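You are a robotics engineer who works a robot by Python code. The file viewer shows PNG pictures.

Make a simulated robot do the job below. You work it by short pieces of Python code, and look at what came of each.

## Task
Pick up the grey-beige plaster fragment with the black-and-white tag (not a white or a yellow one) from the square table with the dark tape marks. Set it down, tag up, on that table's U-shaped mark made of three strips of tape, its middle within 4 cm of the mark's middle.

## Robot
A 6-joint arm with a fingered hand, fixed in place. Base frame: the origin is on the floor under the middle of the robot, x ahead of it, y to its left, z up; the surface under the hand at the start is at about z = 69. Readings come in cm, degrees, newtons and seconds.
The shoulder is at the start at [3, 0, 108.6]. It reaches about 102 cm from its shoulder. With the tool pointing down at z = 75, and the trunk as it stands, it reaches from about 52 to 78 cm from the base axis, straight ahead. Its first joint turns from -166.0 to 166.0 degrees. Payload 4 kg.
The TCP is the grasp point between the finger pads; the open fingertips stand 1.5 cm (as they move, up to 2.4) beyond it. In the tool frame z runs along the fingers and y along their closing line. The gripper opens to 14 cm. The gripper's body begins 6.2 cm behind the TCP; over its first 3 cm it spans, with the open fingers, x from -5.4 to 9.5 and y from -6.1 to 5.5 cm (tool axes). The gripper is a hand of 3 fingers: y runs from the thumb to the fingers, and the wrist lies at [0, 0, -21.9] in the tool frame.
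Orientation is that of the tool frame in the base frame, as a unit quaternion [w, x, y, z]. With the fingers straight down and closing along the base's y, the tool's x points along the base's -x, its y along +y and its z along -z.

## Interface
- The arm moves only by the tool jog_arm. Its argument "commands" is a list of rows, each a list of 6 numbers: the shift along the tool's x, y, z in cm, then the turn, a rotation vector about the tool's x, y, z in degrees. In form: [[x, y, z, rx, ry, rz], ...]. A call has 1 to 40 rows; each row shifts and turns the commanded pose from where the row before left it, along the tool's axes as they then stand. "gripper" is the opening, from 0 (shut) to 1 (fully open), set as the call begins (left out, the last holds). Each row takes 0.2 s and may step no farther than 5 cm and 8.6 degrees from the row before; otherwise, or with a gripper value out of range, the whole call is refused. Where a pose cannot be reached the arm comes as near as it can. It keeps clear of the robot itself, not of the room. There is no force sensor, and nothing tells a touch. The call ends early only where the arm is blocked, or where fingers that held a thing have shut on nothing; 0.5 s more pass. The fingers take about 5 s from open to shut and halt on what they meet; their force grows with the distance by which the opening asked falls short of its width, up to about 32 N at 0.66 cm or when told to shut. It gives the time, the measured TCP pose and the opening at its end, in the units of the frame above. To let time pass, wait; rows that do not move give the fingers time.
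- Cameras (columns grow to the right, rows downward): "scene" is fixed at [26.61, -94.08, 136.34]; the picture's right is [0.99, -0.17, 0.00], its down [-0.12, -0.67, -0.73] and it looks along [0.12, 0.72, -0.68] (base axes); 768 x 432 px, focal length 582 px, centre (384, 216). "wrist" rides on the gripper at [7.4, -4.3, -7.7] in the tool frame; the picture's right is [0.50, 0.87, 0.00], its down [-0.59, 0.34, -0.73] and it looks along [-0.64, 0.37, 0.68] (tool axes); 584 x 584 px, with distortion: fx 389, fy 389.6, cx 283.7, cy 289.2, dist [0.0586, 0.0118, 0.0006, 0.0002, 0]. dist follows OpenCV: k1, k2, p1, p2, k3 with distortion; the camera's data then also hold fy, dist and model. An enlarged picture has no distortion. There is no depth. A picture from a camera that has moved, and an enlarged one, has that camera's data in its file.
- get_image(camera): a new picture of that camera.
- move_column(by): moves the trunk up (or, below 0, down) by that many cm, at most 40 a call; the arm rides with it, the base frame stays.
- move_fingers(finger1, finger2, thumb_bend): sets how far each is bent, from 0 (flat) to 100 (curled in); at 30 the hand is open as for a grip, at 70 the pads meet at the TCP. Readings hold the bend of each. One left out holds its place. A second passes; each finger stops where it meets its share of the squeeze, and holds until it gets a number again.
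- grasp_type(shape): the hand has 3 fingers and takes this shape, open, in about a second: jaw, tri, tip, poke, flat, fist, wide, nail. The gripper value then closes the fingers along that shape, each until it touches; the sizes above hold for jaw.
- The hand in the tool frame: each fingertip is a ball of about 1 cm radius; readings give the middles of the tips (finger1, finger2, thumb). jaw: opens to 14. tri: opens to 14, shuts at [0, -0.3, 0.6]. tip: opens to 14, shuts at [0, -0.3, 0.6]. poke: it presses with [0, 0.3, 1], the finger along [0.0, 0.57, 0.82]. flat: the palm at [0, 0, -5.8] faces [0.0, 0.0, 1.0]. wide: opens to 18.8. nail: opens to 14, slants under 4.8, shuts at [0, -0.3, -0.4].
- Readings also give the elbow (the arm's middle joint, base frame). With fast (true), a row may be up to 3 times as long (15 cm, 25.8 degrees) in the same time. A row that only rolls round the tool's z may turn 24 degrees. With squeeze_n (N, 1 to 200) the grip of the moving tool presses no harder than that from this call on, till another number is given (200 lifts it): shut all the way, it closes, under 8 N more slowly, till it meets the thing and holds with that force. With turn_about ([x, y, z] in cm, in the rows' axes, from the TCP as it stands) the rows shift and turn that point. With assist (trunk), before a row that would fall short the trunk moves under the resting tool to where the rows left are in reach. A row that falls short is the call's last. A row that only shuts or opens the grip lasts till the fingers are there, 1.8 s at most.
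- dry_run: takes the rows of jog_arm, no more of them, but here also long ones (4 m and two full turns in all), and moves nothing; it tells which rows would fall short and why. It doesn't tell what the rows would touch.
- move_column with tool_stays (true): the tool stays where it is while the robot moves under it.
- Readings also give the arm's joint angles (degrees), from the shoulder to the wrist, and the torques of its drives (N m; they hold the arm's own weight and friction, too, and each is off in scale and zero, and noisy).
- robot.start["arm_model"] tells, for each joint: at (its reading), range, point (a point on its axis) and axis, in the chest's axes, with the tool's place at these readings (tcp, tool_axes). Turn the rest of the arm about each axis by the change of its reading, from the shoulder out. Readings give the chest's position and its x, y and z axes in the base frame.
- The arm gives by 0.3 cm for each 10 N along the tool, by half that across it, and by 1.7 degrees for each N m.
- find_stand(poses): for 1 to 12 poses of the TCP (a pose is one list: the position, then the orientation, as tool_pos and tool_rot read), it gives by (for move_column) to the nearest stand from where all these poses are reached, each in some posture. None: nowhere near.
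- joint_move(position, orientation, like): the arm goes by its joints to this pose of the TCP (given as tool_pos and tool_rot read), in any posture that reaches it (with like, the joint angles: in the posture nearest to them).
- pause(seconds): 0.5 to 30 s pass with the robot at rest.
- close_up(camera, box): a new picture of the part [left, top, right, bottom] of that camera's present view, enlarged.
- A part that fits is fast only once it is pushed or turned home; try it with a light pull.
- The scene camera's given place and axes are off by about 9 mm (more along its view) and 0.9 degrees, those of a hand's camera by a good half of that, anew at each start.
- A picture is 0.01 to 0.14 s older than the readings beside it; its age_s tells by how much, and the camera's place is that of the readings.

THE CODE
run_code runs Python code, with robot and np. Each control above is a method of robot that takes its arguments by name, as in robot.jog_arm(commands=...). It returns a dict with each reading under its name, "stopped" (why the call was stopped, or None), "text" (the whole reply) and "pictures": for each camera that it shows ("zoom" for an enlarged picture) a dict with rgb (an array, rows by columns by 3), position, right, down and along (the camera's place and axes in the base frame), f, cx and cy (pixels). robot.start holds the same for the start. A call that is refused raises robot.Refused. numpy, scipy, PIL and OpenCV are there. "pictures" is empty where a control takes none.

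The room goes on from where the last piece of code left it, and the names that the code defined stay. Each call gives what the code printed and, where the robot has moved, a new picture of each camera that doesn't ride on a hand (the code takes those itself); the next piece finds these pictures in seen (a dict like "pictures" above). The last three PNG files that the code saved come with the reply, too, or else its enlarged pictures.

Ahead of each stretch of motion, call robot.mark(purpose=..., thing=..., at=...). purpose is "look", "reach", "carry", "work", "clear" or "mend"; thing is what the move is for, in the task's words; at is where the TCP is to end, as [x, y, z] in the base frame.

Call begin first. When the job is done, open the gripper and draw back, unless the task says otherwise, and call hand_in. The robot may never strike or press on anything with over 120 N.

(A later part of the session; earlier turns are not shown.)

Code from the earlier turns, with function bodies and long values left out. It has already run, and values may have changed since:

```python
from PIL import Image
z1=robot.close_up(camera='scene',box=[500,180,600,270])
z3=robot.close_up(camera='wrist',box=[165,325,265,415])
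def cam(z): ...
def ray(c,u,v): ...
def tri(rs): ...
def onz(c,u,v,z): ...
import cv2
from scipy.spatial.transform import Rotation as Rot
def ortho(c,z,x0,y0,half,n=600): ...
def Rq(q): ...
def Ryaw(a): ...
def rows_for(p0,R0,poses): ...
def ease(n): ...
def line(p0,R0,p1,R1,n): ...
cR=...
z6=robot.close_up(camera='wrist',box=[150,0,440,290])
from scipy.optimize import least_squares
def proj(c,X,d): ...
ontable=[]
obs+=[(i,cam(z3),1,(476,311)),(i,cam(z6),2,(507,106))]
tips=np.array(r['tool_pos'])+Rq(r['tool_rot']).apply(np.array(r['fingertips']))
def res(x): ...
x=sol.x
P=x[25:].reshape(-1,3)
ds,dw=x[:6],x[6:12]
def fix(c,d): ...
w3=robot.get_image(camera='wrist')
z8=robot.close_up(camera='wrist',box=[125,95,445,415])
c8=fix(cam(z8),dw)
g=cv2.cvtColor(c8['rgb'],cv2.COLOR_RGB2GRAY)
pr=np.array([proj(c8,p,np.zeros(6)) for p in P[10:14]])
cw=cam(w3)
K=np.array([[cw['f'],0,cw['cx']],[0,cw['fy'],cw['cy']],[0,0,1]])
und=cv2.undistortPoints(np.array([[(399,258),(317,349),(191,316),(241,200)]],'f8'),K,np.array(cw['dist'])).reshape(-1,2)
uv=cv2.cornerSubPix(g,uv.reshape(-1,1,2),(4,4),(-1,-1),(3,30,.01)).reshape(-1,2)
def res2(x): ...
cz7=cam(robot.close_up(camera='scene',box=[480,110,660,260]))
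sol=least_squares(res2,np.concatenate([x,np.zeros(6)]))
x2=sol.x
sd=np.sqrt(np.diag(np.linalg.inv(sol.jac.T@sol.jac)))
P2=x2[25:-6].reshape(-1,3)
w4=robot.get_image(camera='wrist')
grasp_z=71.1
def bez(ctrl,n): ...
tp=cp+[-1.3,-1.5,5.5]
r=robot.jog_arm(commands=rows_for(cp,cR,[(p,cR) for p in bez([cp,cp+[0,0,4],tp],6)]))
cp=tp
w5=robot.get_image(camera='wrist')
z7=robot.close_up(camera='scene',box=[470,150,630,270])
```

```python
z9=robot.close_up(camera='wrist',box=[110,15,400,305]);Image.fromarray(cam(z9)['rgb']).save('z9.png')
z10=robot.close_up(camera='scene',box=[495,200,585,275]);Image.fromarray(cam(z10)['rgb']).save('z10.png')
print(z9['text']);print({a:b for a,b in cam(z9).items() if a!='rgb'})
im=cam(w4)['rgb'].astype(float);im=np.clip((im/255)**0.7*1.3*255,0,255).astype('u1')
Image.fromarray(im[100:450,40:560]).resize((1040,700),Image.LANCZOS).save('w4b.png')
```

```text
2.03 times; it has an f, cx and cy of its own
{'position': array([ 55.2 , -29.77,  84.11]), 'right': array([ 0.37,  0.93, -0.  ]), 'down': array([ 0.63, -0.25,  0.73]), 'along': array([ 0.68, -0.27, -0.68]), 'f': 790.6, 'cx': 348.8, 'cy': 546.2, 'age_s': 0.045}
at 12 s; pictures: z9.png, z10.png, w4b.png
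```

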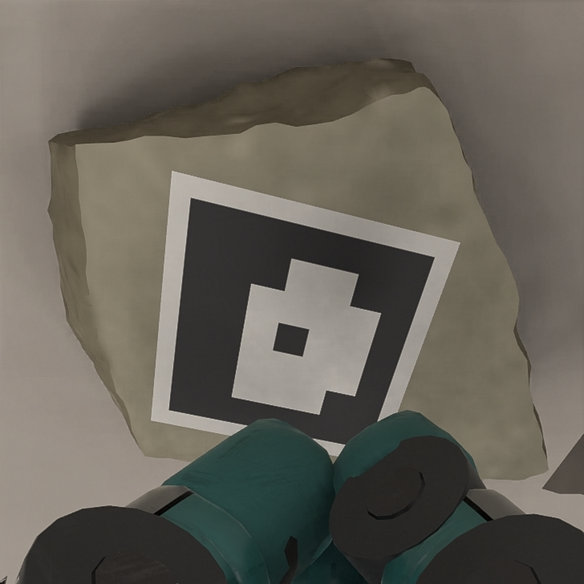

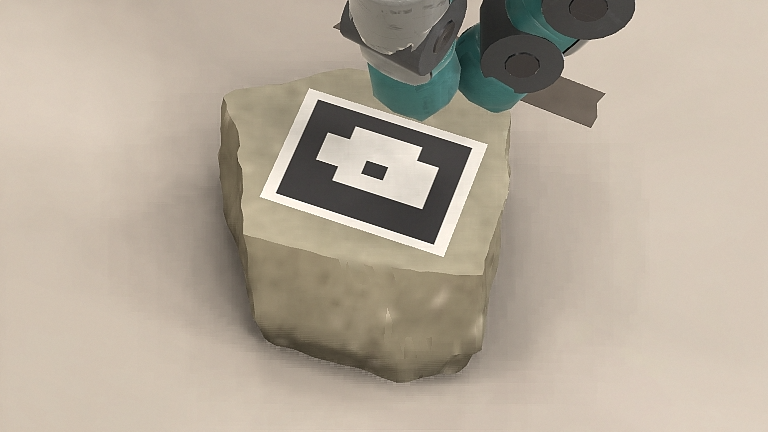

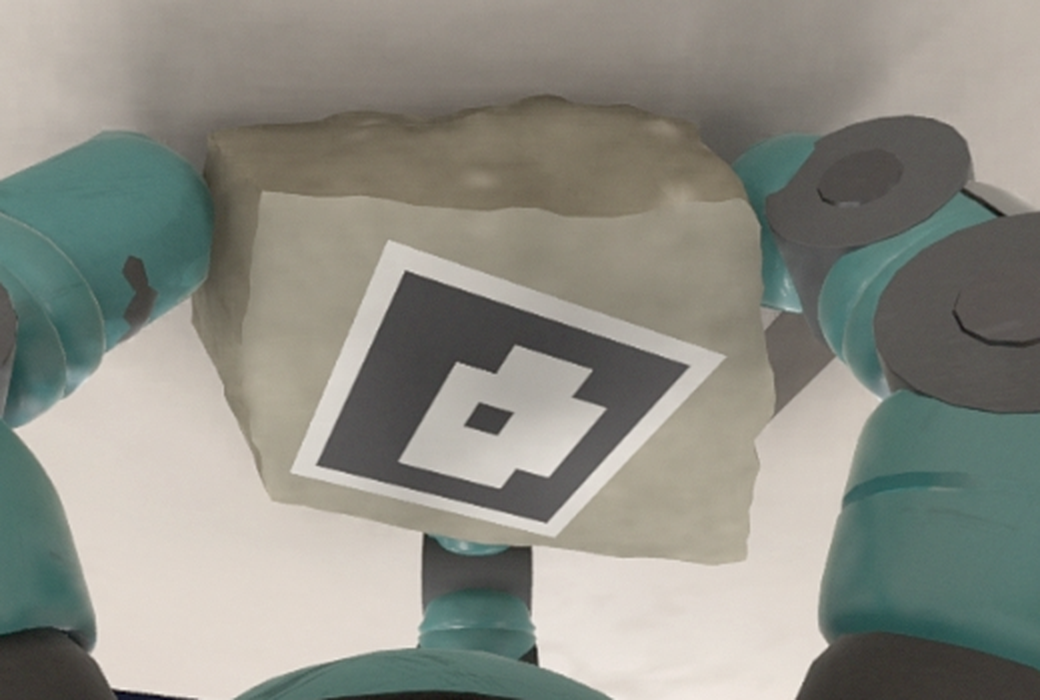

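```python
ds,dw=x2[:6],x2[6:12]
c1,c3,c6,c8=fix(cam(z1),ds),fix(cam(z3),dw+x2[12:18]),fix(cam(z6),dw+x2[18:24]),fix(cam(z8),dw+x2[-6:])
c9,c10=fix(cam(z9),dw),fix(cam(z10),ds)
T1=P2[10:14];tc=T1.mean(0);Z6=np.zeros(6)
u10=[(309,88),(488,143),(445,257),(260,197)];u9=[(461,241),None,(151,421),(172,171)]
def mv(p,m): return Rot.from_euler('z',m[2],degrees=True).apply(p-tc)+tc+[m[0],m[1],0]
def fitpose(c,us):
    so=least_squares(lambda m:np.concatenate([proj(c,mv(T1[k],m),Z6)-u for k,u in enumerate(us) if u is not None]),np.zeros(3));return so.x,so.fun
m10,e=fitpose(c10,u10);print(m10,e);m9,e=fitpose(c9,u9);print(m9,e);print(tc)
def toobj(c,m):
    Ri=Rot.from_euler('z',-m[2],degrees=True);o=dict(c)
    o['position']=Ri.apply(c['position']-tc-[m[0],m[1],0])+tc
    for k in('right','down','along'):o[k]=Ri.apply(np.array(c[k]))
    return o
o9,o10=toobj(c9,m9),toobj(c10,m10)
def enh(c,box=None,sc=1):
    im=c['rgb'];lab=cv2.cvtColor(im,cv2.COLOR_RGB2LAB);lab[...,0]=cv2.createCLAHE(3,(4,4)).apply(lab[...,0]);return cv2.cvtColor(lab,cv2.COLOR_LAB2RGB)
a=enh(c1)[60:400,200:560];b=enh(c10)[60:400,200:560]
Image.fromarray(np.hstack([a,b])).resize((1800,850),Image.LANCZOS).save('e.png')
A,B,C,D=P2[14:18]
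n=np.array([0.8215,-0.570,0]);t=np.array([0.570,0.8215,0])
for uv in [(436,335),(450,305),(462,280),(470,262),(478,232),(488,200),(495,165)]:
    print(uv,[np.round([(onz(c1,*uv,z)-B)@t,(onz(c1,*uv,z)-B)@n],2).tolist() for z in (71.9,71,70.3,69.1)])
```

```text
[-2.25 -2.08  9.99] [-0.28  0.66 -0.14  0.56  0.21 -0.43  0.2  -0.71]
[-2.37 -1.93  9.94] [-0.8   0.58  1.06 -0.82 -0.07 -0.23]
[ 64.19 -31.56  72.04]
(436, 335) [[-2.6, 0.4], [-1.68, 0.38], [-0.96, 0.37], [0.27, 0.35]]
(450, 305) [[-1.12, 0.52], [-0.17, 0.5], [0.56, 0.49], [1.82, 0.48]]
(462, 280) [[0.15, 0.63], [1.11, 0.61], [1.86, 0.61], [3.14, 0.59]]
(470, 262) [[1.06, 0.69], [2.04, 0.68], [2.8, 0.67], [4.1, 0.65]]
(478, 232) [[2.55, 0.63], [3.54, 0.62], [4.32, 0.61], [5.65, 0.6]]
(488, 200) [[4.18, 0.62], [5.2, 0.61], [6.0, 0.6], [7.36, 0.58]]
(495, 165) [[5.97, 0.49], [7.01, 0.47], [7.83, 0.46], [9.22, 0.44]]
at 12 s; pictures: e.png
```

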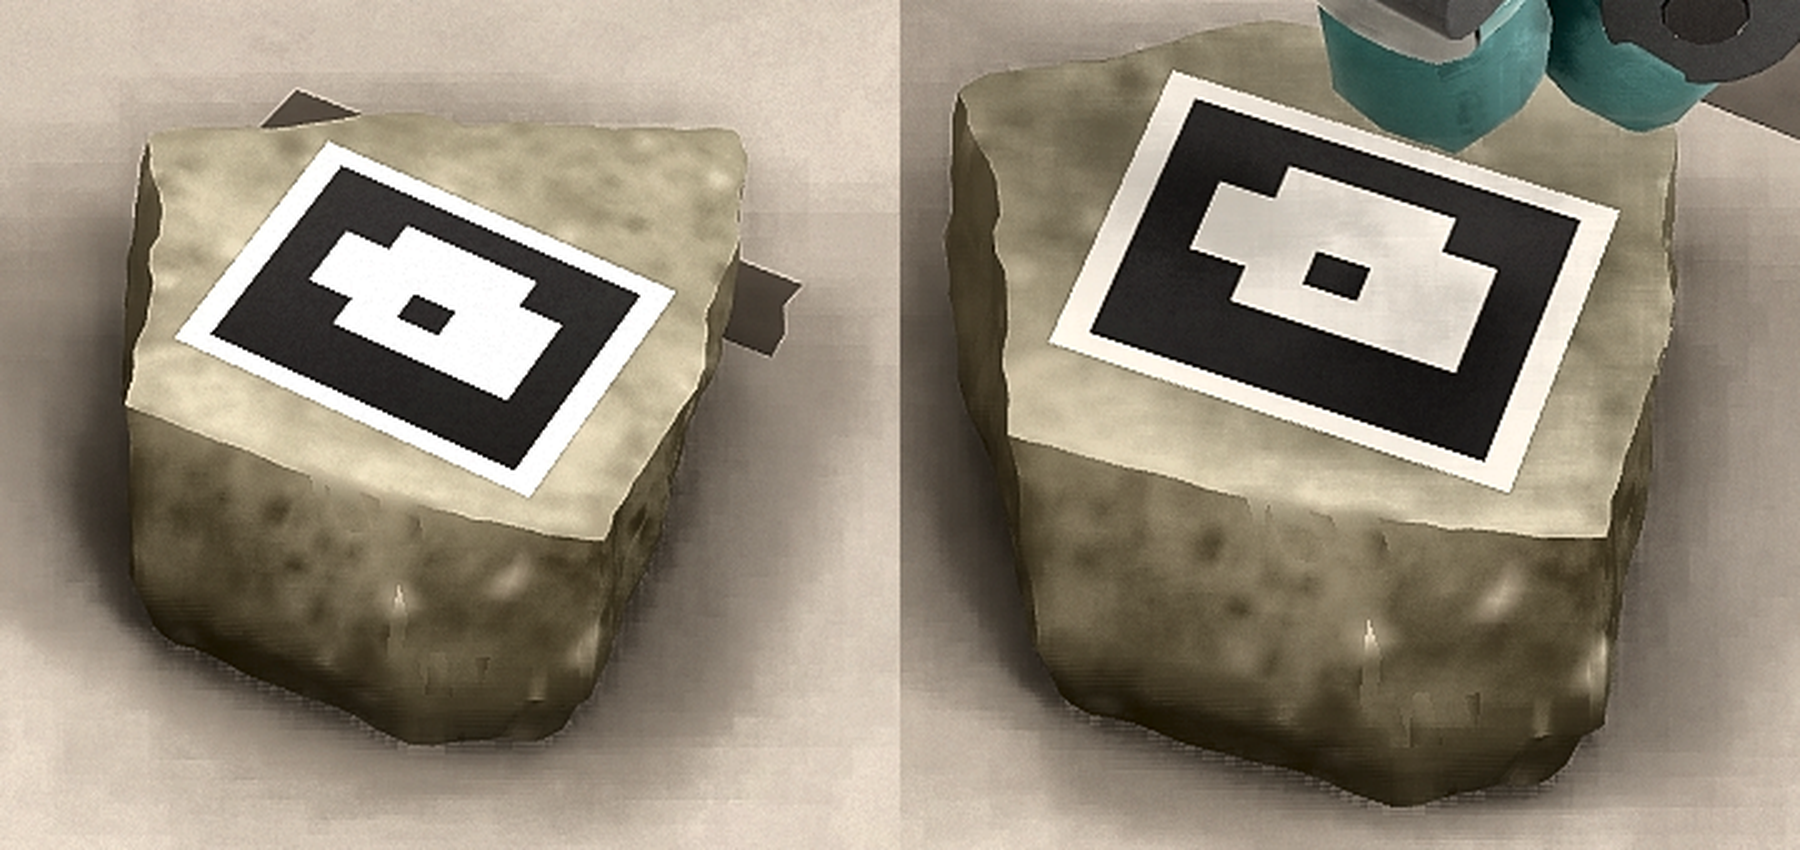

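```python
sil={
 'c1':(c1,[(259,114),(305,110),(350,105),(400,108),(450,112),(495,111),(499,122),(495,165),(488,204),(478,232),(470,262),(462,280),(450,305),(436,337),(422,354),(365,358),(340,346),(300,327),(264,313),(252,292),(252,240),(249,215),(251,160)]),
 'o10':(o10,[(223,96),(240,89),(290,82),(345,68),(420,66),(500,55),(512,65),(511,120),(510,190),(503,230),(498,262),(488,305),(482,348),(462,372),(400,383),(340,363),(270,343),(256,322),(246,275),(240,250),(224,215),(218,158)]),
 'c3':(c3,[(152,185),(200,177),(235,169),(264,166),(300,182),(335,201),(390,229),(418,255),(427,278),(431,340),(415,355),(380,385),(340,405),(290,436),(275,430),(225,387),(170,352),(129,310),(120,272),(112,243),(124,228),(128,210)]),
 'c6':(c6,[(58,58),(110,55),(170,55),(230,45),(300,39),(345,45),(381,66),(395,105),(403,170),(418,235),(418,262),(412,285),(417,320),(419,409),(380,412),(300,405),(230,393),(170,372),(88,346),(68,305),(48,262),(36,220),(38,165),(48,105)]),
 'c8':(c8,[(53,102),(110,92),(165,84),(205,89),(260,83),(310,77),(345,68),(400,77),(474,93),(482,108),(515,140),(530,170),(535,230),(536,280),(546,335),(528,375),(528,420),(520,485),(480,486),(400,477),(300,465),(200,448),(102,430),(85,395),(60,335),(33,272),(35,170)]),
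}
xs=np.arange(57,72,.05);ys=np.arange(-24,-39,-.05);X,Y=np.meshgrid(xs,ys)
def projN(c,Pn):
    q=Pn-c['position'];a=q@c['along'];return c['cx']+c['f']*(q@c['right'])/a,c['cy']+c['f']*(q@c['down'])/a
masks={}
for k,(c,pl) in sil.items():
    m=np.zeros(c['rgb'].shape[:2],'u1');cv2.fillPoly(m,[np.array(pl,'i4')],1);masks[k]=m
out=ortho(c6,72.0,64.5,-31.5,7.5,900).copy()
cols={71.9:(255,255,255),71.2:(255,255,0),70.5:(0,255,0),70.0:(0,200,255),69.5:(255,0,255),69.15:(255,0,0)}
for z,col in cols.items():
    Pn=np.stack([X,Y,np.full_like(X,z)],-1);M=np.ones(X.shape,'u1')
    for k,(c,pl) in sil.items():
        u,v=projN(c,Pn);M&=cv2.remap(masks[k],u.astype('f4'),v.astype('f4'),cv2.INTER_NEAREST)
    cs,_=cv2.findContours(M,cv2.RETR_EXTERNAL,cv2.CHAIN_APPROX_NONE);cv2.drawContours(out,[c*3 for c in cs],-1,col,1)
for t in np.array([64.31,-31.8,71.0])+Rq([-0.001,0.436,0.9,-0.002]).apply([[4.31,2.41,0.5],[-3.76,2.11,0.5],[-0.05,-5.15,0.51]]):
    cv2.circle(out,(int((t[0]-57)*60),int((-24-t[1])*60)),60,(0,0,0),1)
Image.fromarray(out).save('h.png')
# plane sweep on DA and AB
from scipy.ndimage import gaussian_filter as gf
def sweep(Pa,Pb,cams):
    t=(Pb-Pa)*[1,1,0];L=np.linalg.norm(t);t/=L;n=np.array([t[1],-t[0],0])
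    S,Zz=np.meshgrid(np.arange(0,L,.04),np.arange(71.9,69.1,-.04));offs=np.arange(-1,2.2,.04);sc=[]
    for o in offs:
        Pn=Pa*[1,1,0]+S[...,None]*t+o*n+Zz[...,None]*[0,0,1];I=[]
        for c in cams:
            u,v=projN(c,Pn);g=cv2.remap(np.log(c['rgb'].mean(2).astype('f4')+1),u.astype('f4'),v.astype('f4'),cv2.INTER_LINEAR)
            g=gf(g,1.2)-gf(g,6);I.append(g/np.sqrt(gf(g*g,8)+1e-6))
        sc.append(sum(gf(I[i]*I[j],(6,10)) for i in range(len(I)) for j in range(i)))
    return offs[np.argmax(sc,0)]
print('DA');print(sweep(D,A,[c3,c8,o9,c6])[4::8,6::12])
print('AB');print(sweep(A,B,[c1,c3,o10])[4::8,6::12])
```

```text
DA
[[-0.08 -0.12 -0.16 -0.32 -0.2  -0.24 -0.24 -0.24 -0.12 -0.12 -0.08]
 [ 0.04  0.   -0.16 -0.16 -0.16 -0.24 -0.24 -0.24  0.8  -0.12 -0.12]
 [ 0.    0.   -0.12 -0.16 -0.16 -0.28 -0.28 -0.24  0.8   0.8   0.72]
 [-0.08 -0.08 -0.12 -0.12 -0.16 -0.28 -0.28  1.44  1.44  0.72  0.36]
 [-0.16 -0.08 -0.12 -0.16 -0.16 -0.24 -0.28 -0.28  0.68  0.68  0.2 ]
 [-0.2  -0.16 -0.16 -0.2  -0.2  -0.28 -0.28 -0.32 -0.32  0.68  0.36]
 [-0.24 -0.2  -0.2  -0.2  -0.2  -0.24 -0.32 -0.36 -0.36 -0.44  0.36]
 [ 0.24 -0.24 -0.24 -0.24 -0.24 -0.24 -0.28 -0.4  -0.44 -0.48  0.32]
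 [ 0.24  0.24 -0.24 -0.24 -0.24 -0.28  0.36  0.36 -0.24 -0.48  0.32]]
AB
[[ 0.24 -0.12 -0.04  0.    0.08  0.2   0.24  0.    0.04  0.08  0.   -0.12
  -0.2 ]
 [ 0.24  0.48  0.6   0.68  0.68  0.84  0.88 -0.36 -0.36 -0.32 -0.36 -0.4
  -0.44]
 [ 0.32  0.4   0.68  0.68  1.04  1.08  1.04  1.16  1.12 -0.52 -0.52 -0.6
  -0.68]
 [ 0.68  0.76  0.76  0.96  1.12  1.28  1.32  1.12  1.04  1.    0.92  0.84
   0.88]
 [ 0.72  0.8   0.84  2.16  2.16  1.28  1.28  1.48  1.52  1.4   1.16 -1.
   0.8 ]
 [ 0.6   0.88  1.84  1.92  2.    2.04  1.6   1.52  1.48  1.28  1.08  1.
   1.  ]
 [ 0.52  0.8   1.56  1.6   1.68  1.76  1.76  1.84  2.04  0.84  0.88  0.92
   0.92]
 [ 0.52  0.92  1.16  1.32  1.4   1.52  1.56  1.64  1.84  1.84  1.56  1.44
   0.84]
 [ 0.88  0.92  1.16  1.2   1.36  1.44  1.48  1.56  1.72  1.76  1.68  1.44
   0.56]]
at 12 s; pictures: h.png
```

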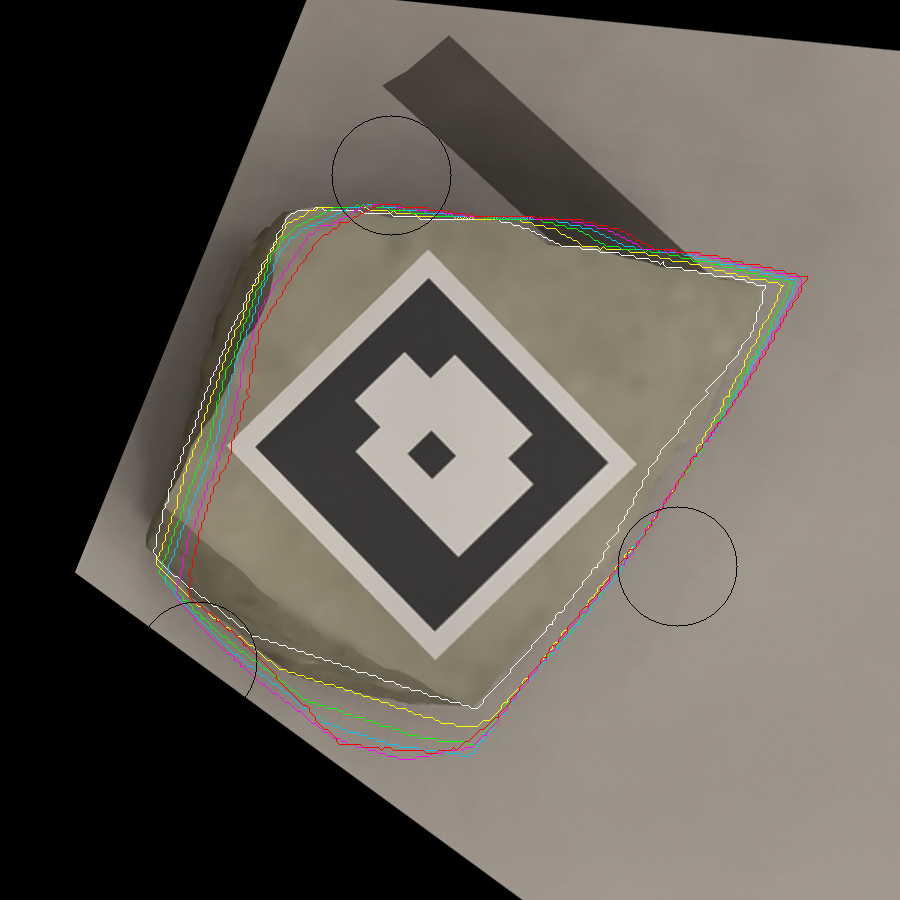

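```python
m=(m9*2+m10)/3
g=mv(np.array([64.7,-31.2,72]),m);print(g)
cp=np.array([63.17,-32.83,76.32]);cR=Ryaw(38.3)
tp=np.array([g[0],g[1],75.2]);tR=Ryaw(10)
gp=np.array([g[0],g[1],70.9])
robot.mark(purpose='mend',thing='grey-beige plaster fragment with the black-and-white tag (grip anew after it slipped)',at=gp.round(1).tolist())
r=robot.jog_arm(commands=rows_for(cp,cR,line(cp,cR,tp,tR,16)),gripper=0.8);print(r['text'])
cp,cR=tp,tR
if r['finger_gap']>9.3 and not r['stopped']:
    cp=(cp+np.array(r['tool_pos']))/2
    r=robot.jog_arm(commands=rows_for(cp,cR,line(cp,cR,gp,cR,6)));print(r['text']);cp=gp
w6=robot.get_image(camera='wrist');Image.fromarray(cam(w6)['rgb']).save('w6.png')
z11=robot.close_up(camera='wrist',box=[110,100,460,450]);Image.fromarray(cam(z11)['rgb']).save('z11.png')
z7=robot.close_up(camera='scene',box=[465,170,615,285]);Image.fromarray(cam(z7)['rgb']).save('z7.png')
```

```text
[ 62.3 -33.1  72. ]
clock: 15.4
tool_pos: [62.22, -33.13, 75.18]
tool_rot: [-0.002, 0.643, 0.766, -0.001]
finger_gap: 11.34
shape: jaw
bend: [38.0, 38.0, 38.0]
fingertips: [[5.77, 3.3, 0.57], [-5.7, 3.27, 0.63], [-0.02, -6.64, 0.58]]
joint angles: [29.2, 70.2, 0.0, 134.9, -0.1, 90.3, -39.1]
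joint torques: [0.75, -29.2, 0.17, -7.96, -0.11, 0.13, 0.0]
elbow: [33.01, -16.87, 120.94]
joints allow a turn about the tool's z of: [210.0, -130.0]
trunk travel left (down, up): [-8.5, 50.5]
chest position: [0.03, -0.02, 108.45]
chest axes: [[1.0, 0.0, -0.0003], [0.0, 1.0, 0.0001], [0.0003, -0.0001, 1.0]]
clock: 16.9
tool_pos: [62.46, -33.27, 70.9]
tool_rot: [-0.002, 0.643, 0.766, -0.001]
finger_gap: 11.34
shape: jaw
bend: [38.0, 38.0, 38.0]
fingertips: [[5.77, 3.3, 0.57], [-5.7, 3.27, 0.63], [-0.02, -6.64, 0.58]]
joint angles: [29.2, 75.7, 0.0, 137.1, -0.1, 90.3, -39.1]
joint torques: [1.49, -29.9, 0.1, -7.91, -0.09, 0.03, -0.01]
elbow: [33.71, -17.07, 117.67]
joints allow a turn about the tool's z of: [210.0, -130.0]
trunk travel left (down, up): [-8.5, 50.5]
chest position: [0.04, -0.02, 108.45]
chest axes: [[1.0, 0.0, -0.0003], [0.0, 1.0, 0.0001], [0.0003, -0.0001, 1.0]]
at 17 s; pictures: scene, w6.png, z11.png, z7.png
```

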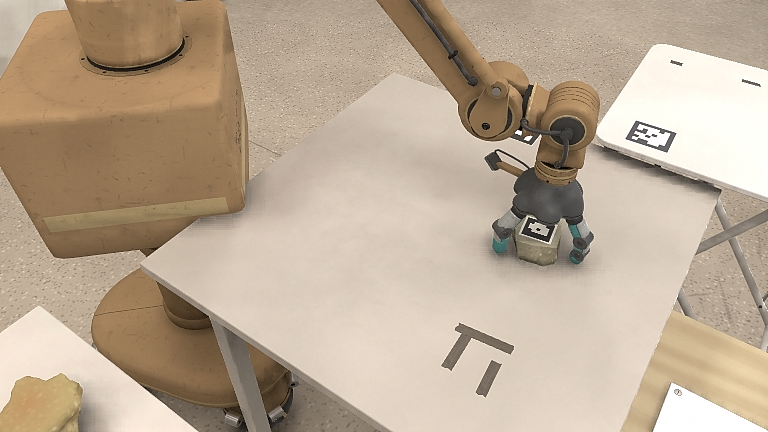

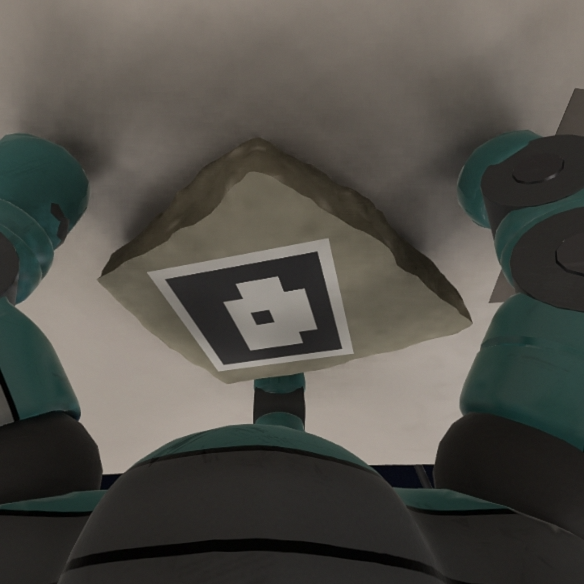

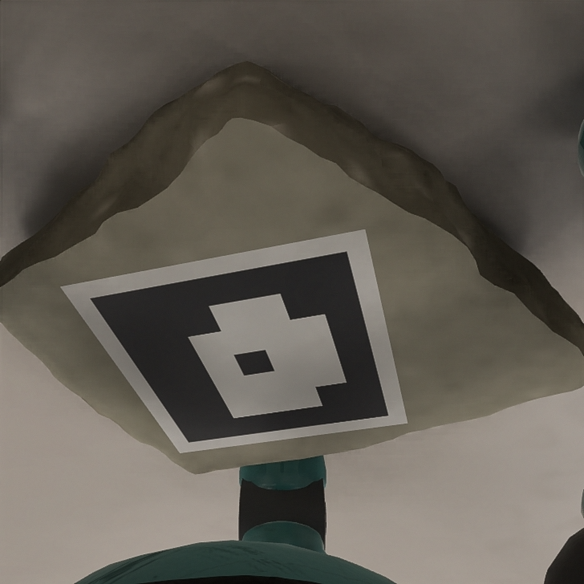

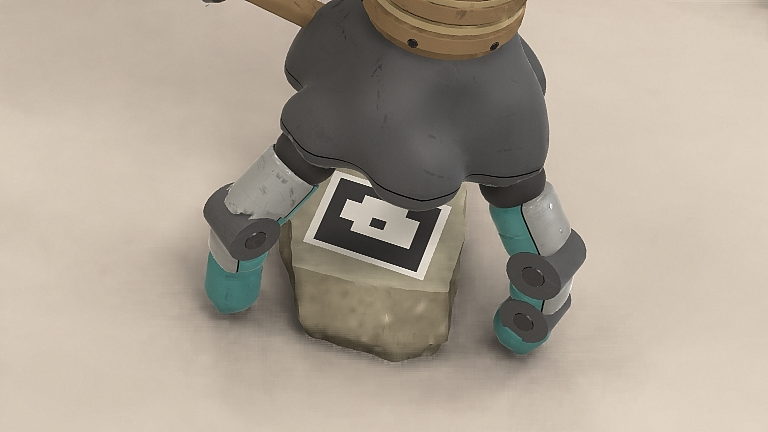

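```python
c11=fix(cam(z11),dw);m11,e=fitpose(c11,[(366,229),(408,423),(180,453),(60,286)]);print(m11,e)
o11=toobj(c11,m11)
pl=[(-20,290),(0,258),(40,230),(80,190),(110,155),(160,110),(200,85),(245,61),(265,68),(300,92),(360,122),(430,160),(455,185),(480,220),(535,265),(584,335),(610,365),(600,380),(420,440),(200,474),(130,440),(50,370),(0,320)]
sil['o11']=(o11,pl);mm=np.zeros((584,584),'u1');cv2.fillPoly(mm,[np.array(pl,'i4')],1);masks['o11']=mm
out=ortho(c6,72.0,64.5,-31.5,7.5,900).copy()
for z,col in cols.items():
    Pn=np.stack([X,Y,np.full_like(X,z)],-1);M=np.ones(X.shape,'u1')
    for k,(c,pl) in sil.items():
        u,v=projN(c,Pn);M&=cv2.remap(masks[k],u.astype('f4'),v.astype('f4'),cv2.INTER_NEAREST,borderMode=cv2.BORDER_REPLICATE)
    cs,_=cv2.findContours(M,cv2.RETR_EXTERNAL,cv2.CHAIN_APPROX_NONE);cv2.drawContours(out,[c*3 for c in cs],-1,col,1)
    print(z,X[M>0].mean(),Y[M>0].mean(),M.sum()*.0025)
inv=lambda p:Rot.from_euler('z',-m11[2],degrees=True).apply(p-tc-[m11[0],m11[1],0])+tc
px=lambda t:(int((t[0]-57)*60),int((-24-t[1])*60))
for t in np.array(r['tool_pos'])+Rq(r['tool_rot']).apply(r['fingertips']):
    cv2.circle(out,px(inv(t)),60,(0,0,0),1);cv2.line(out,px(inv(t)),px(inv(np.array(r['tool_pos']))),(255,0,0),1)
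Image.fromarray(out).save('h.png')
```

```text
[-2.29 -1.96  9.45] [-0.27  0.45 -0.28 -0.85 -0.07 -1.31  0.58  0.43]
71.9 64.36292280190013 -31.168598579291626 53.1425
71.2 64.42658342457635 -31.412766360650316 59.365
70.5 64.41698124948103 -31.571780884427223 60.265
70.0 64.42189550731912 -31.730411829042684 59.43
69.5 64.43971393791801 -31.870296061212184 57.505
69.15 64.51820966488322 -31.88893841722683 54.682500000000005
at 17 s; pictures: h.png
```

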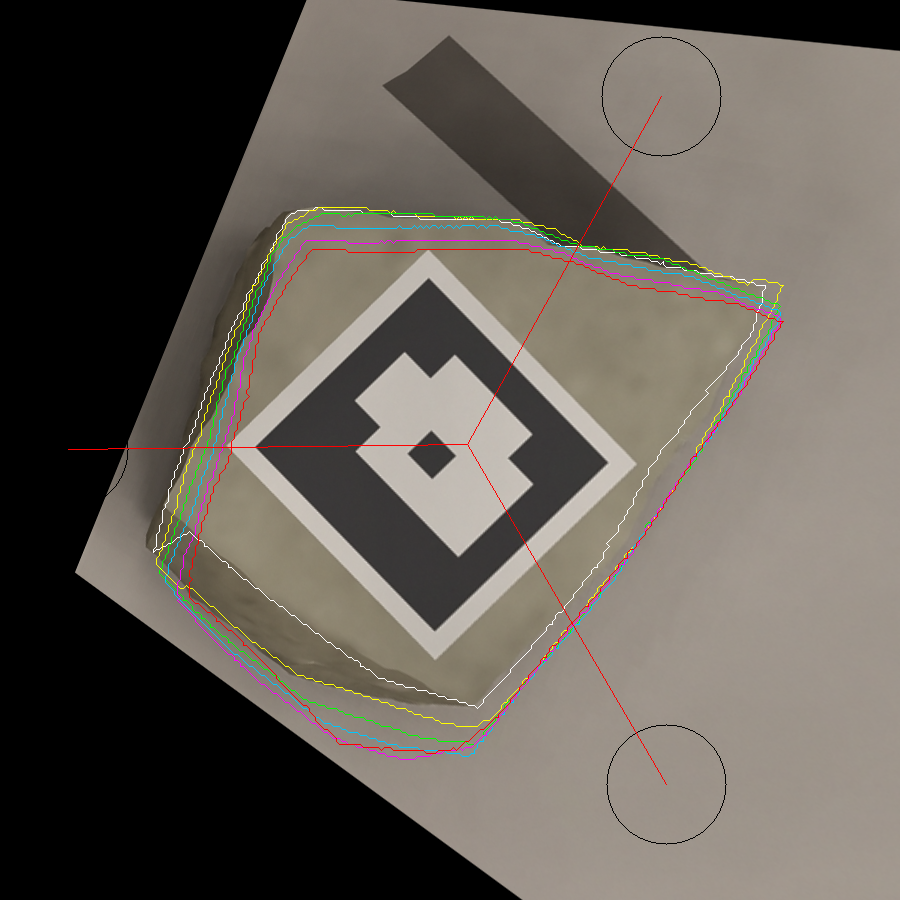

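```python
cp=np.array([62.38,-33.2,70.9]);gp=np.array([62.15,-33.2,70.85])
robot.mark(purpose='mend',thing='grey-beige plaster fragment with the black-and-white tag (grip anew after it slipped)',at=gp.round(1).tolist())
r=robot.jog_arm(commands=rows_for(cp,cR,line(cp,cR,gp,cR,2))+[[0]*6]*11,gripper=0.36,squeeze_n=32);print(r['text']);cp=gp
w7=robot.get_image(camera='wrist');Image.fromarray(cam(w7)['rgb']).save('w7.png')
z12=robot.close_up(camera='wrist',box=[110,100,460,450])
z7=robot.close_up(camera='scene',box=[465,170,615,285]);Image.fromarray(cam(z7)['rgb']).save('z7.png')
```

```text
clock: 20.7
tool_pos: [62.06, -33.22, 70.93]
tool_rot: [-0.002, 0.643, 0.766, -0.001]
finger_gap: 7.22
shape: jaw
bend: [52.0, 48.0, 49.0]
fingertips: [[3.65, 2.12, 0.43], [-4.31, 2.5, 0.53], [-0.08, -4.56, 0.56]]
joint angles: [29.3, 75.5, 0.0, 137.7, -0.1, 90.3, -39.2]
joint torques: [1.11, -30.01, 0.3, -8.82, -0.04, 0.1, 0.07]
elbow: [33.86, -17.17, 117.82]
joints allow a turn about the tool's z of: [210.0, -130.0]
trunk travel left (down, up): [-8.5, 50.5]
chest position: [0.05, -0.03, 108.45]
chest axes: [[1.0, 0.0, -0.0005], [0.0, 1.0, 0.0002], [0.0005, -0.0002, 1.0]]
at 21 s; pictures: scene, w7.png, z7.png
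```

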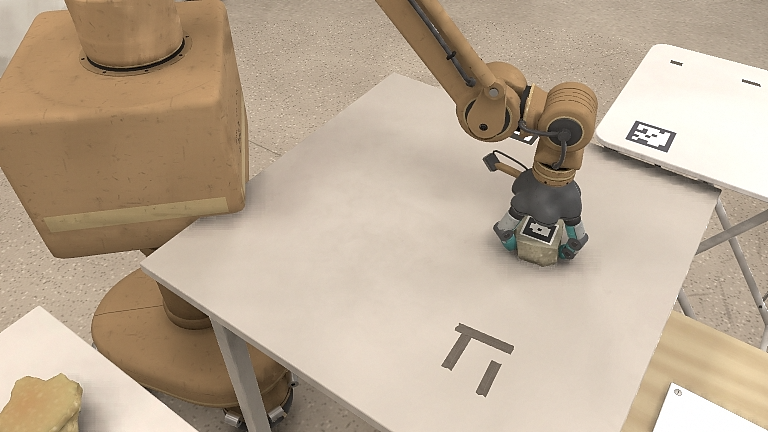

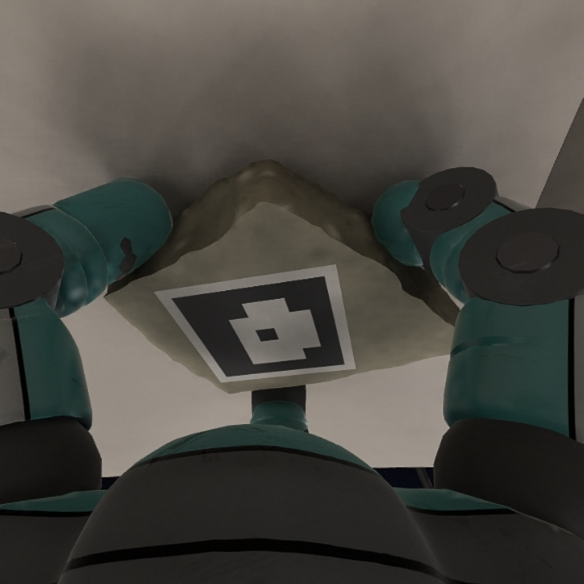

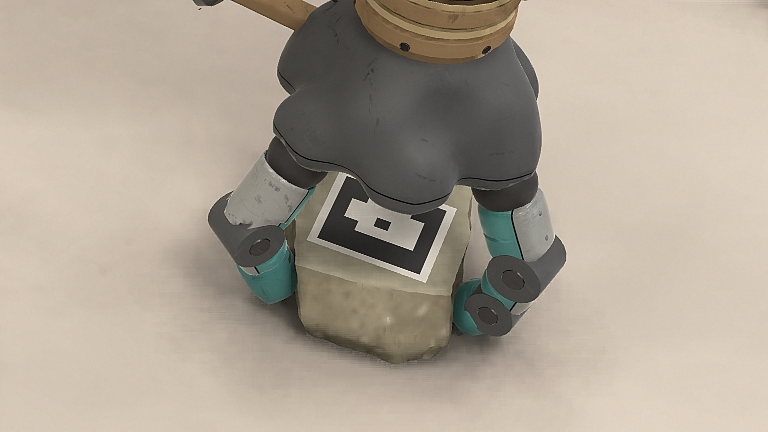

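```python
robot.mark(purpose='carry',thing='grey-beige plaster fragment to the U-shaped tape mark',at=[46.5,-52.0,70.9])
cp=np.array([62.1,-33.2,70.9]);tp=cp+[0,0,3.2]
r=robot.jog_arm(commands=rows_for(cp,cR,line(cp,cR,tp,cR,7)));print(r['text']);cp=tp
w8=robot.get_image(camera='wrist');Image.fromarray(cam(w8)['rgb']).save('w8.png')
z13=robot.close_up(camera='wrist',box=[110,100,460,450])
z7=robot.close_up(camera='scene',box=[465,170,615,285]);Image.fromarray(cam(z7)['rgb']).save('z7.png')
```

```text
clock: 22.6
tool_pos: [62.03, -33.16, 74.17]
tool_rot: [-0.002, 0.643, 0.766, -0.001]
finger_gap: 7.21
shape: jaw
bend: [52.0, 48.0, 49.0]
fingertips: [[3.65, 2.12, 0.43], [-4.31, 2.5, 0.53], [-0.08, -4.56, 0.56]]
joint angles: [29.3, 71.3, 0.0, 135.9, -0.1, 90.3, -39.2]
joint torques: [1.12, -29.83, -0.04, -8.47, -0.05, 0.09, 0.05]
elbow: [33.21, -16.83, 120.12]
joints allow a turn about the tool's z of: [210.0, -130.0]
trunk travel left (down, up): [-8.5, 50.5]
chest position: [0.05, -0.03, 108.45]
chest axes: [[1.0, 0.0, -0.0005], [0.0, 1.0, 0.0002], [0.0005, -0.0002, 1.0]]
at 23 s; pictures: scene, w8.png, z7.png
```

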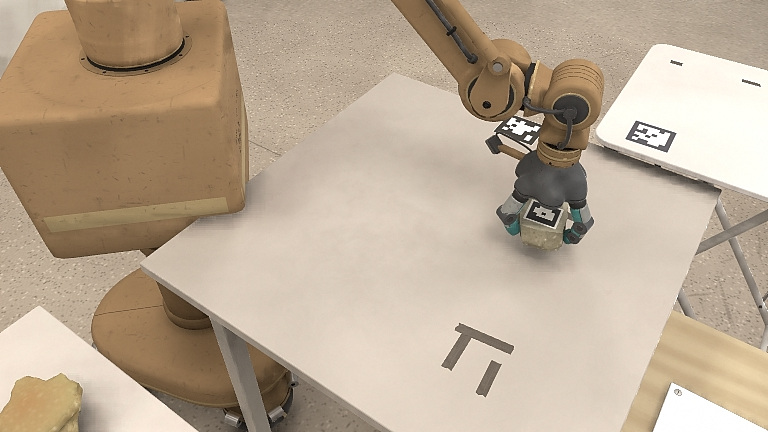

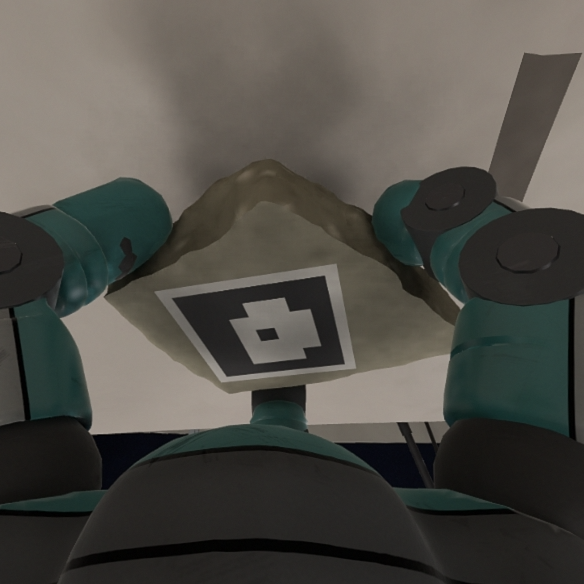

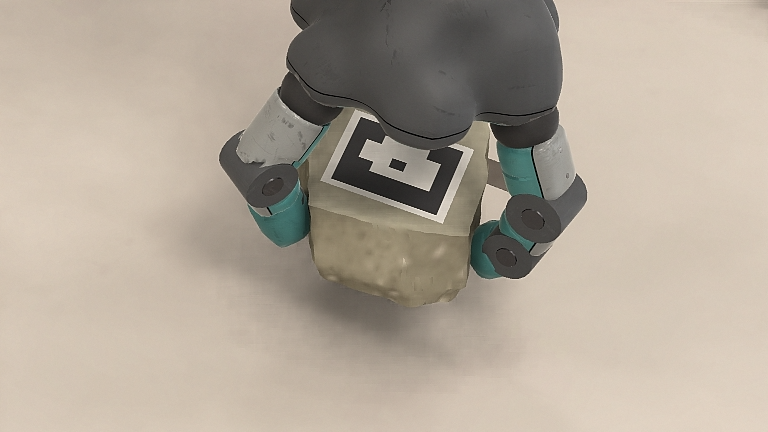

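```python
cp=np.array([62.05,-33.18,74.14]);tp=np.array([46.2,-51.7,70.9])
pts=bez([cp,cp+[-4,-4.7,2.5],tp+[0,0,7],tp+[0,0,3.5],tp],22)
rows=rows_for(cp,cR,[(p,cR) for p in pts]);print(np.array(pts))
d=robot.dry_run(commands=rows);print(d['text'])
if 'every row is in reach' in d['text']:
    robot.mark(purpose='carry',thing='grey-beige plaster fragment to the U-shaped tape mark',at=tp.tolist())
    r=robot.jog_arm(commands=rows);print(r['text']);cp=tp
    w9=robot.get_image(camera='wrist');Image.fromarray(cam(w9)['rgb']).save('w9.png')
    z7=robot.close_up(camera='scene',box=[400,280,560,410]);Image.fromarray(cam(z7)['rgb']).save('z7.png')
```

```text
[[ 61.97 -33.28  74.19]
 [ 61.71 -33.58  74.34]
 [ 61.24 -34.13  74.58]
 [ 60.52 -34.97  74.88]
 [ 59.53 -36.13  75.23]
 [ 58.26 -37.61  75.58]
 [ 56.76 -39.38  75.9 ]
 [ 55.09 -41.33  76.14]
 [ 53.35 -43.35  76.26]
 [ 51.67 -45.31  76.23]
 [ 50.15 -47.09  76.04]
 [ 48.87 -48.58  75.68]
 [ 47.87 -49.75  75.18]
 [ 47.15 -50.59  74.58]
 [ 46.69 -51.13  73.91]
 [ 46.42 -51.45  73.23]
 [ 46.28 -51.61  72.58]
 [ 46.22 -51.67  72.  ]
 [ 46.2  -51.7   71.53]
 [ 46.2  -51.7   71.18]
 [ 46.2  -51.7   70.97]
 [ 46.2  -51.7   70.9 ]]
every row is in reach
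fingertips at the last pose, as now bent (base frame): [[47.7, -47.7, 70.5], [49.5, -55.5, 70.4], [41.8, -52.5, 70.5]]
clock: 27.5
tool_pos: [46.14, -51.78, 71.08]
tool_rot: [-0.002, 0.643, 0.766, -0.001]
finger_gap: 7.21
shape: jaw
bend: [52.0, 48.0, 49.0]
fingertips: [[3.74, 2.17, 0.51], [-4.31, 2.5, 0.53], [-0.08, -4.56, 0.56]]
joint angles: [50.1, 74.8, 0.0, 138.2, -0.2, 90.3, -60.0]
joint torques: [1.54, -30.43, 0.23, -7.85, -0.13, -0.01, 0.01]
elbow: [25.79, -26.86, 118.16]
joints allow a turn about the tool's z of: [230.0, -110.0]
trunk travel left (down, up): [-8.5, 50.5]
chest position: [0.04, -0.04, 108.45]
chest axes: [[1.0, 0.0, -0.0004], [0.0, 1.0, 0.0003], [0.0004, -0.0003, 1.0]]
at 28 s; pictures: scene, w9.png, z7.png
```

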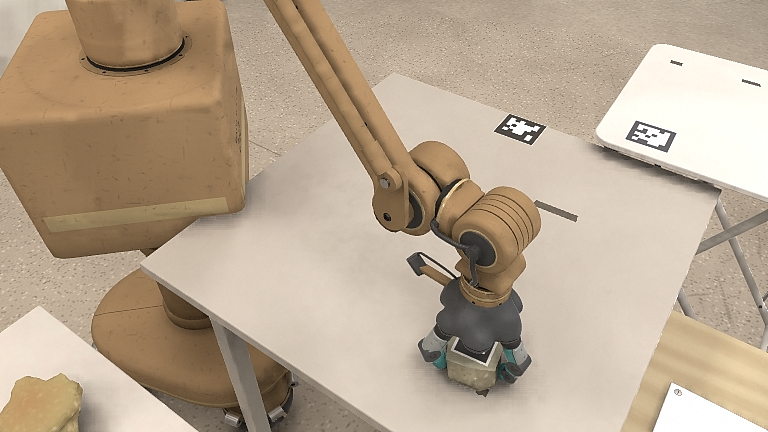

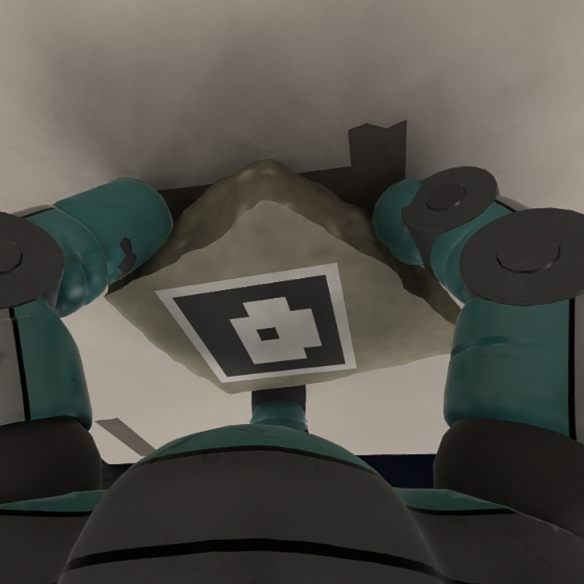

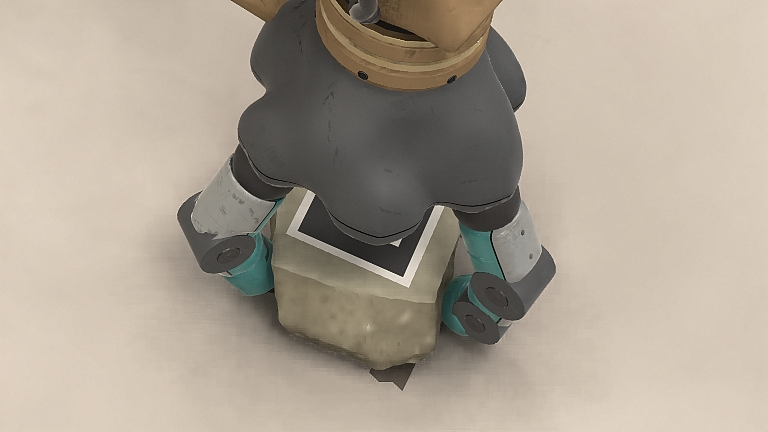

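```python
tp=cp+[0,0,19]
robot.mark(purpose='clear',thing='grey-beige plaster fragment on the U-shaped tape mark',at=tp.tolist())
r=robot.jog_arm(commands=[[0]*6],gripper=1.0);print(r['text'])
if r['finger_gap']>10.5:
    r=robot.jog_arm(commands=rows_for(cp,cR,line(cp,cR,tp,cR,11)));print(r['text']);cp=tp
w10=robot.get_image(camera='wrist');Image.fromarray(cam(w10)['rgb']).save('w10.png')
z14=robot.close_up(camera='scene',box=[420,305,540,410]);Image.fromarray(cam(z14)['rgb']).save('z14.png')
```

```text
clock: 29.5
tool_pos: [46.16, -51.8, 71.04]
tool_rot: [-0.002, 0.643, 0.766, -0.001]
finger_gap: 14.0
shape: jaw
bend: [29.0, 28.0, 30.0]
fingertips: [[7.06, 4.01, 0.57], [-7.03, 3.99, 0.62], [0.0, -8.06, 0.59]]
joint angles: [50.1, 75.0, 0.0, 138.2, -0.2, 90.2, -60.0]
joint torques: [1.19, -29.3, 0.31, -7.77, -0.07, -0.04, 0.04]
elbow: [25.7, -26.96, 118.21]
joints allow a turn about the tool's z of: [230.0, -110.0]
trunk travel left (down, up): [-8.5, 50.5]
chest position: [0.03, -0.03, 108.45]
chest axes: [[1.0, 0.0, -0.0002], [0.0, 1.0, 0.0002], [0.0002, -0.0002, 1.0]]
clock: 32.8
tool_pos: [46.29, -51.77, 89.89]
tool_rot: [-0.002, 0.643, 0.766, -0.001]
finger_gap: 13.95
shape: jaw
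bend: [29.0, 29.0, 28.0]
fingertips: [[6.91, 3.92, 0.61], [-7.03, 3.99, 0.62], [0.04, -8.08, 0.52]]
joint angles: [50.0, 53.6, 0.0, 123.1, -0.2, 90.2, -59.9]
joint torques: [1.31, -27.43, -0.04, -9.31, -0.04, 0.01, 0.0]
elbow: [21.71, -22.44, 130.37]
joints allow a turn about the tool's z of: [230.0, -110.0]
trunk travel left (down, up): [-8.5, 50.5]
chest position: [0.02, -0.03, 108.45]
chest axes: [[1.0, 0.0, -0.0002], [0.0, 1.0, 0.0002], [0.0002, -0.0002, 1.0]]
at 33 s; pictures: scene, w10.png, z14.png
```

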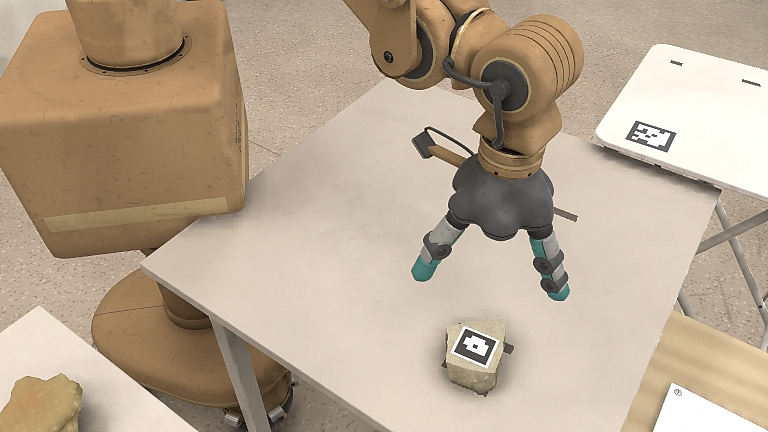

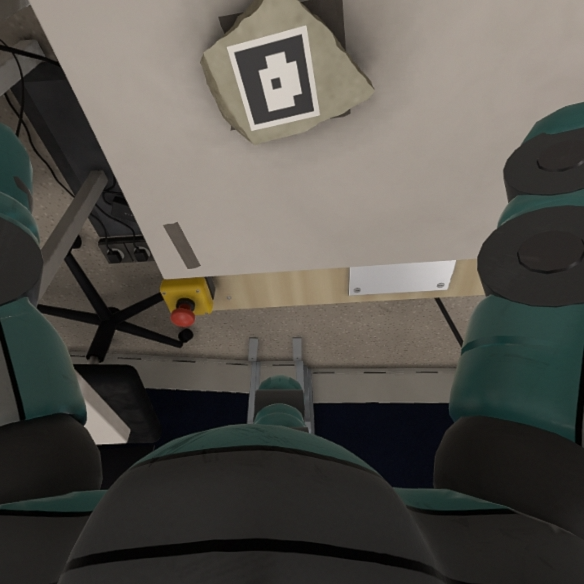

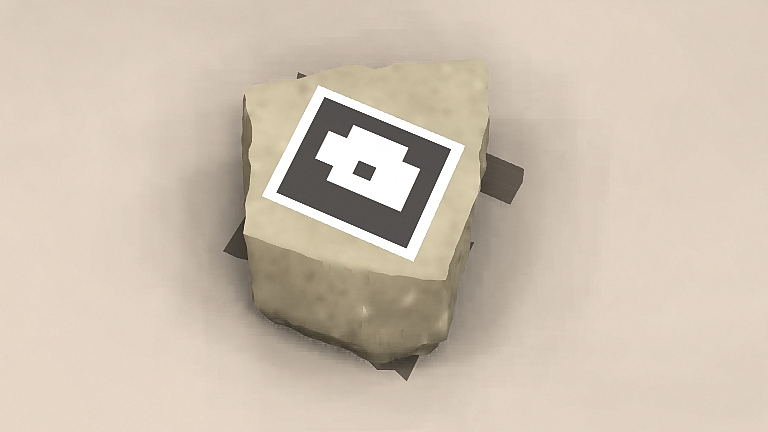

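```python
mf,e=fitpose(fix(cam(z14),ds),[(319,85),(466,146),(414,262),(262,195)])
cen=mv(np.array([64.42,-31.55,70.5]),mf)[:2]
mid=np.array(cv2.minAreaRect(P2[:10,:2].astype('f4'))[0])
print(mf,e,cen,mid,np.linalg.norm(cen-mid))
```

```text
[-17.96 -20.96   8.05] [ 0.06  0.26  0.16 -0.14  0.05 -0.06 -0.26 -0.05] [ 46.45 -52.47] [ 46.35 -52.47] 0.10630032667226427
at 33 s; pictures: none, as the robot has not moved
```

Request:
hand_in()

```text
Handed in.
```

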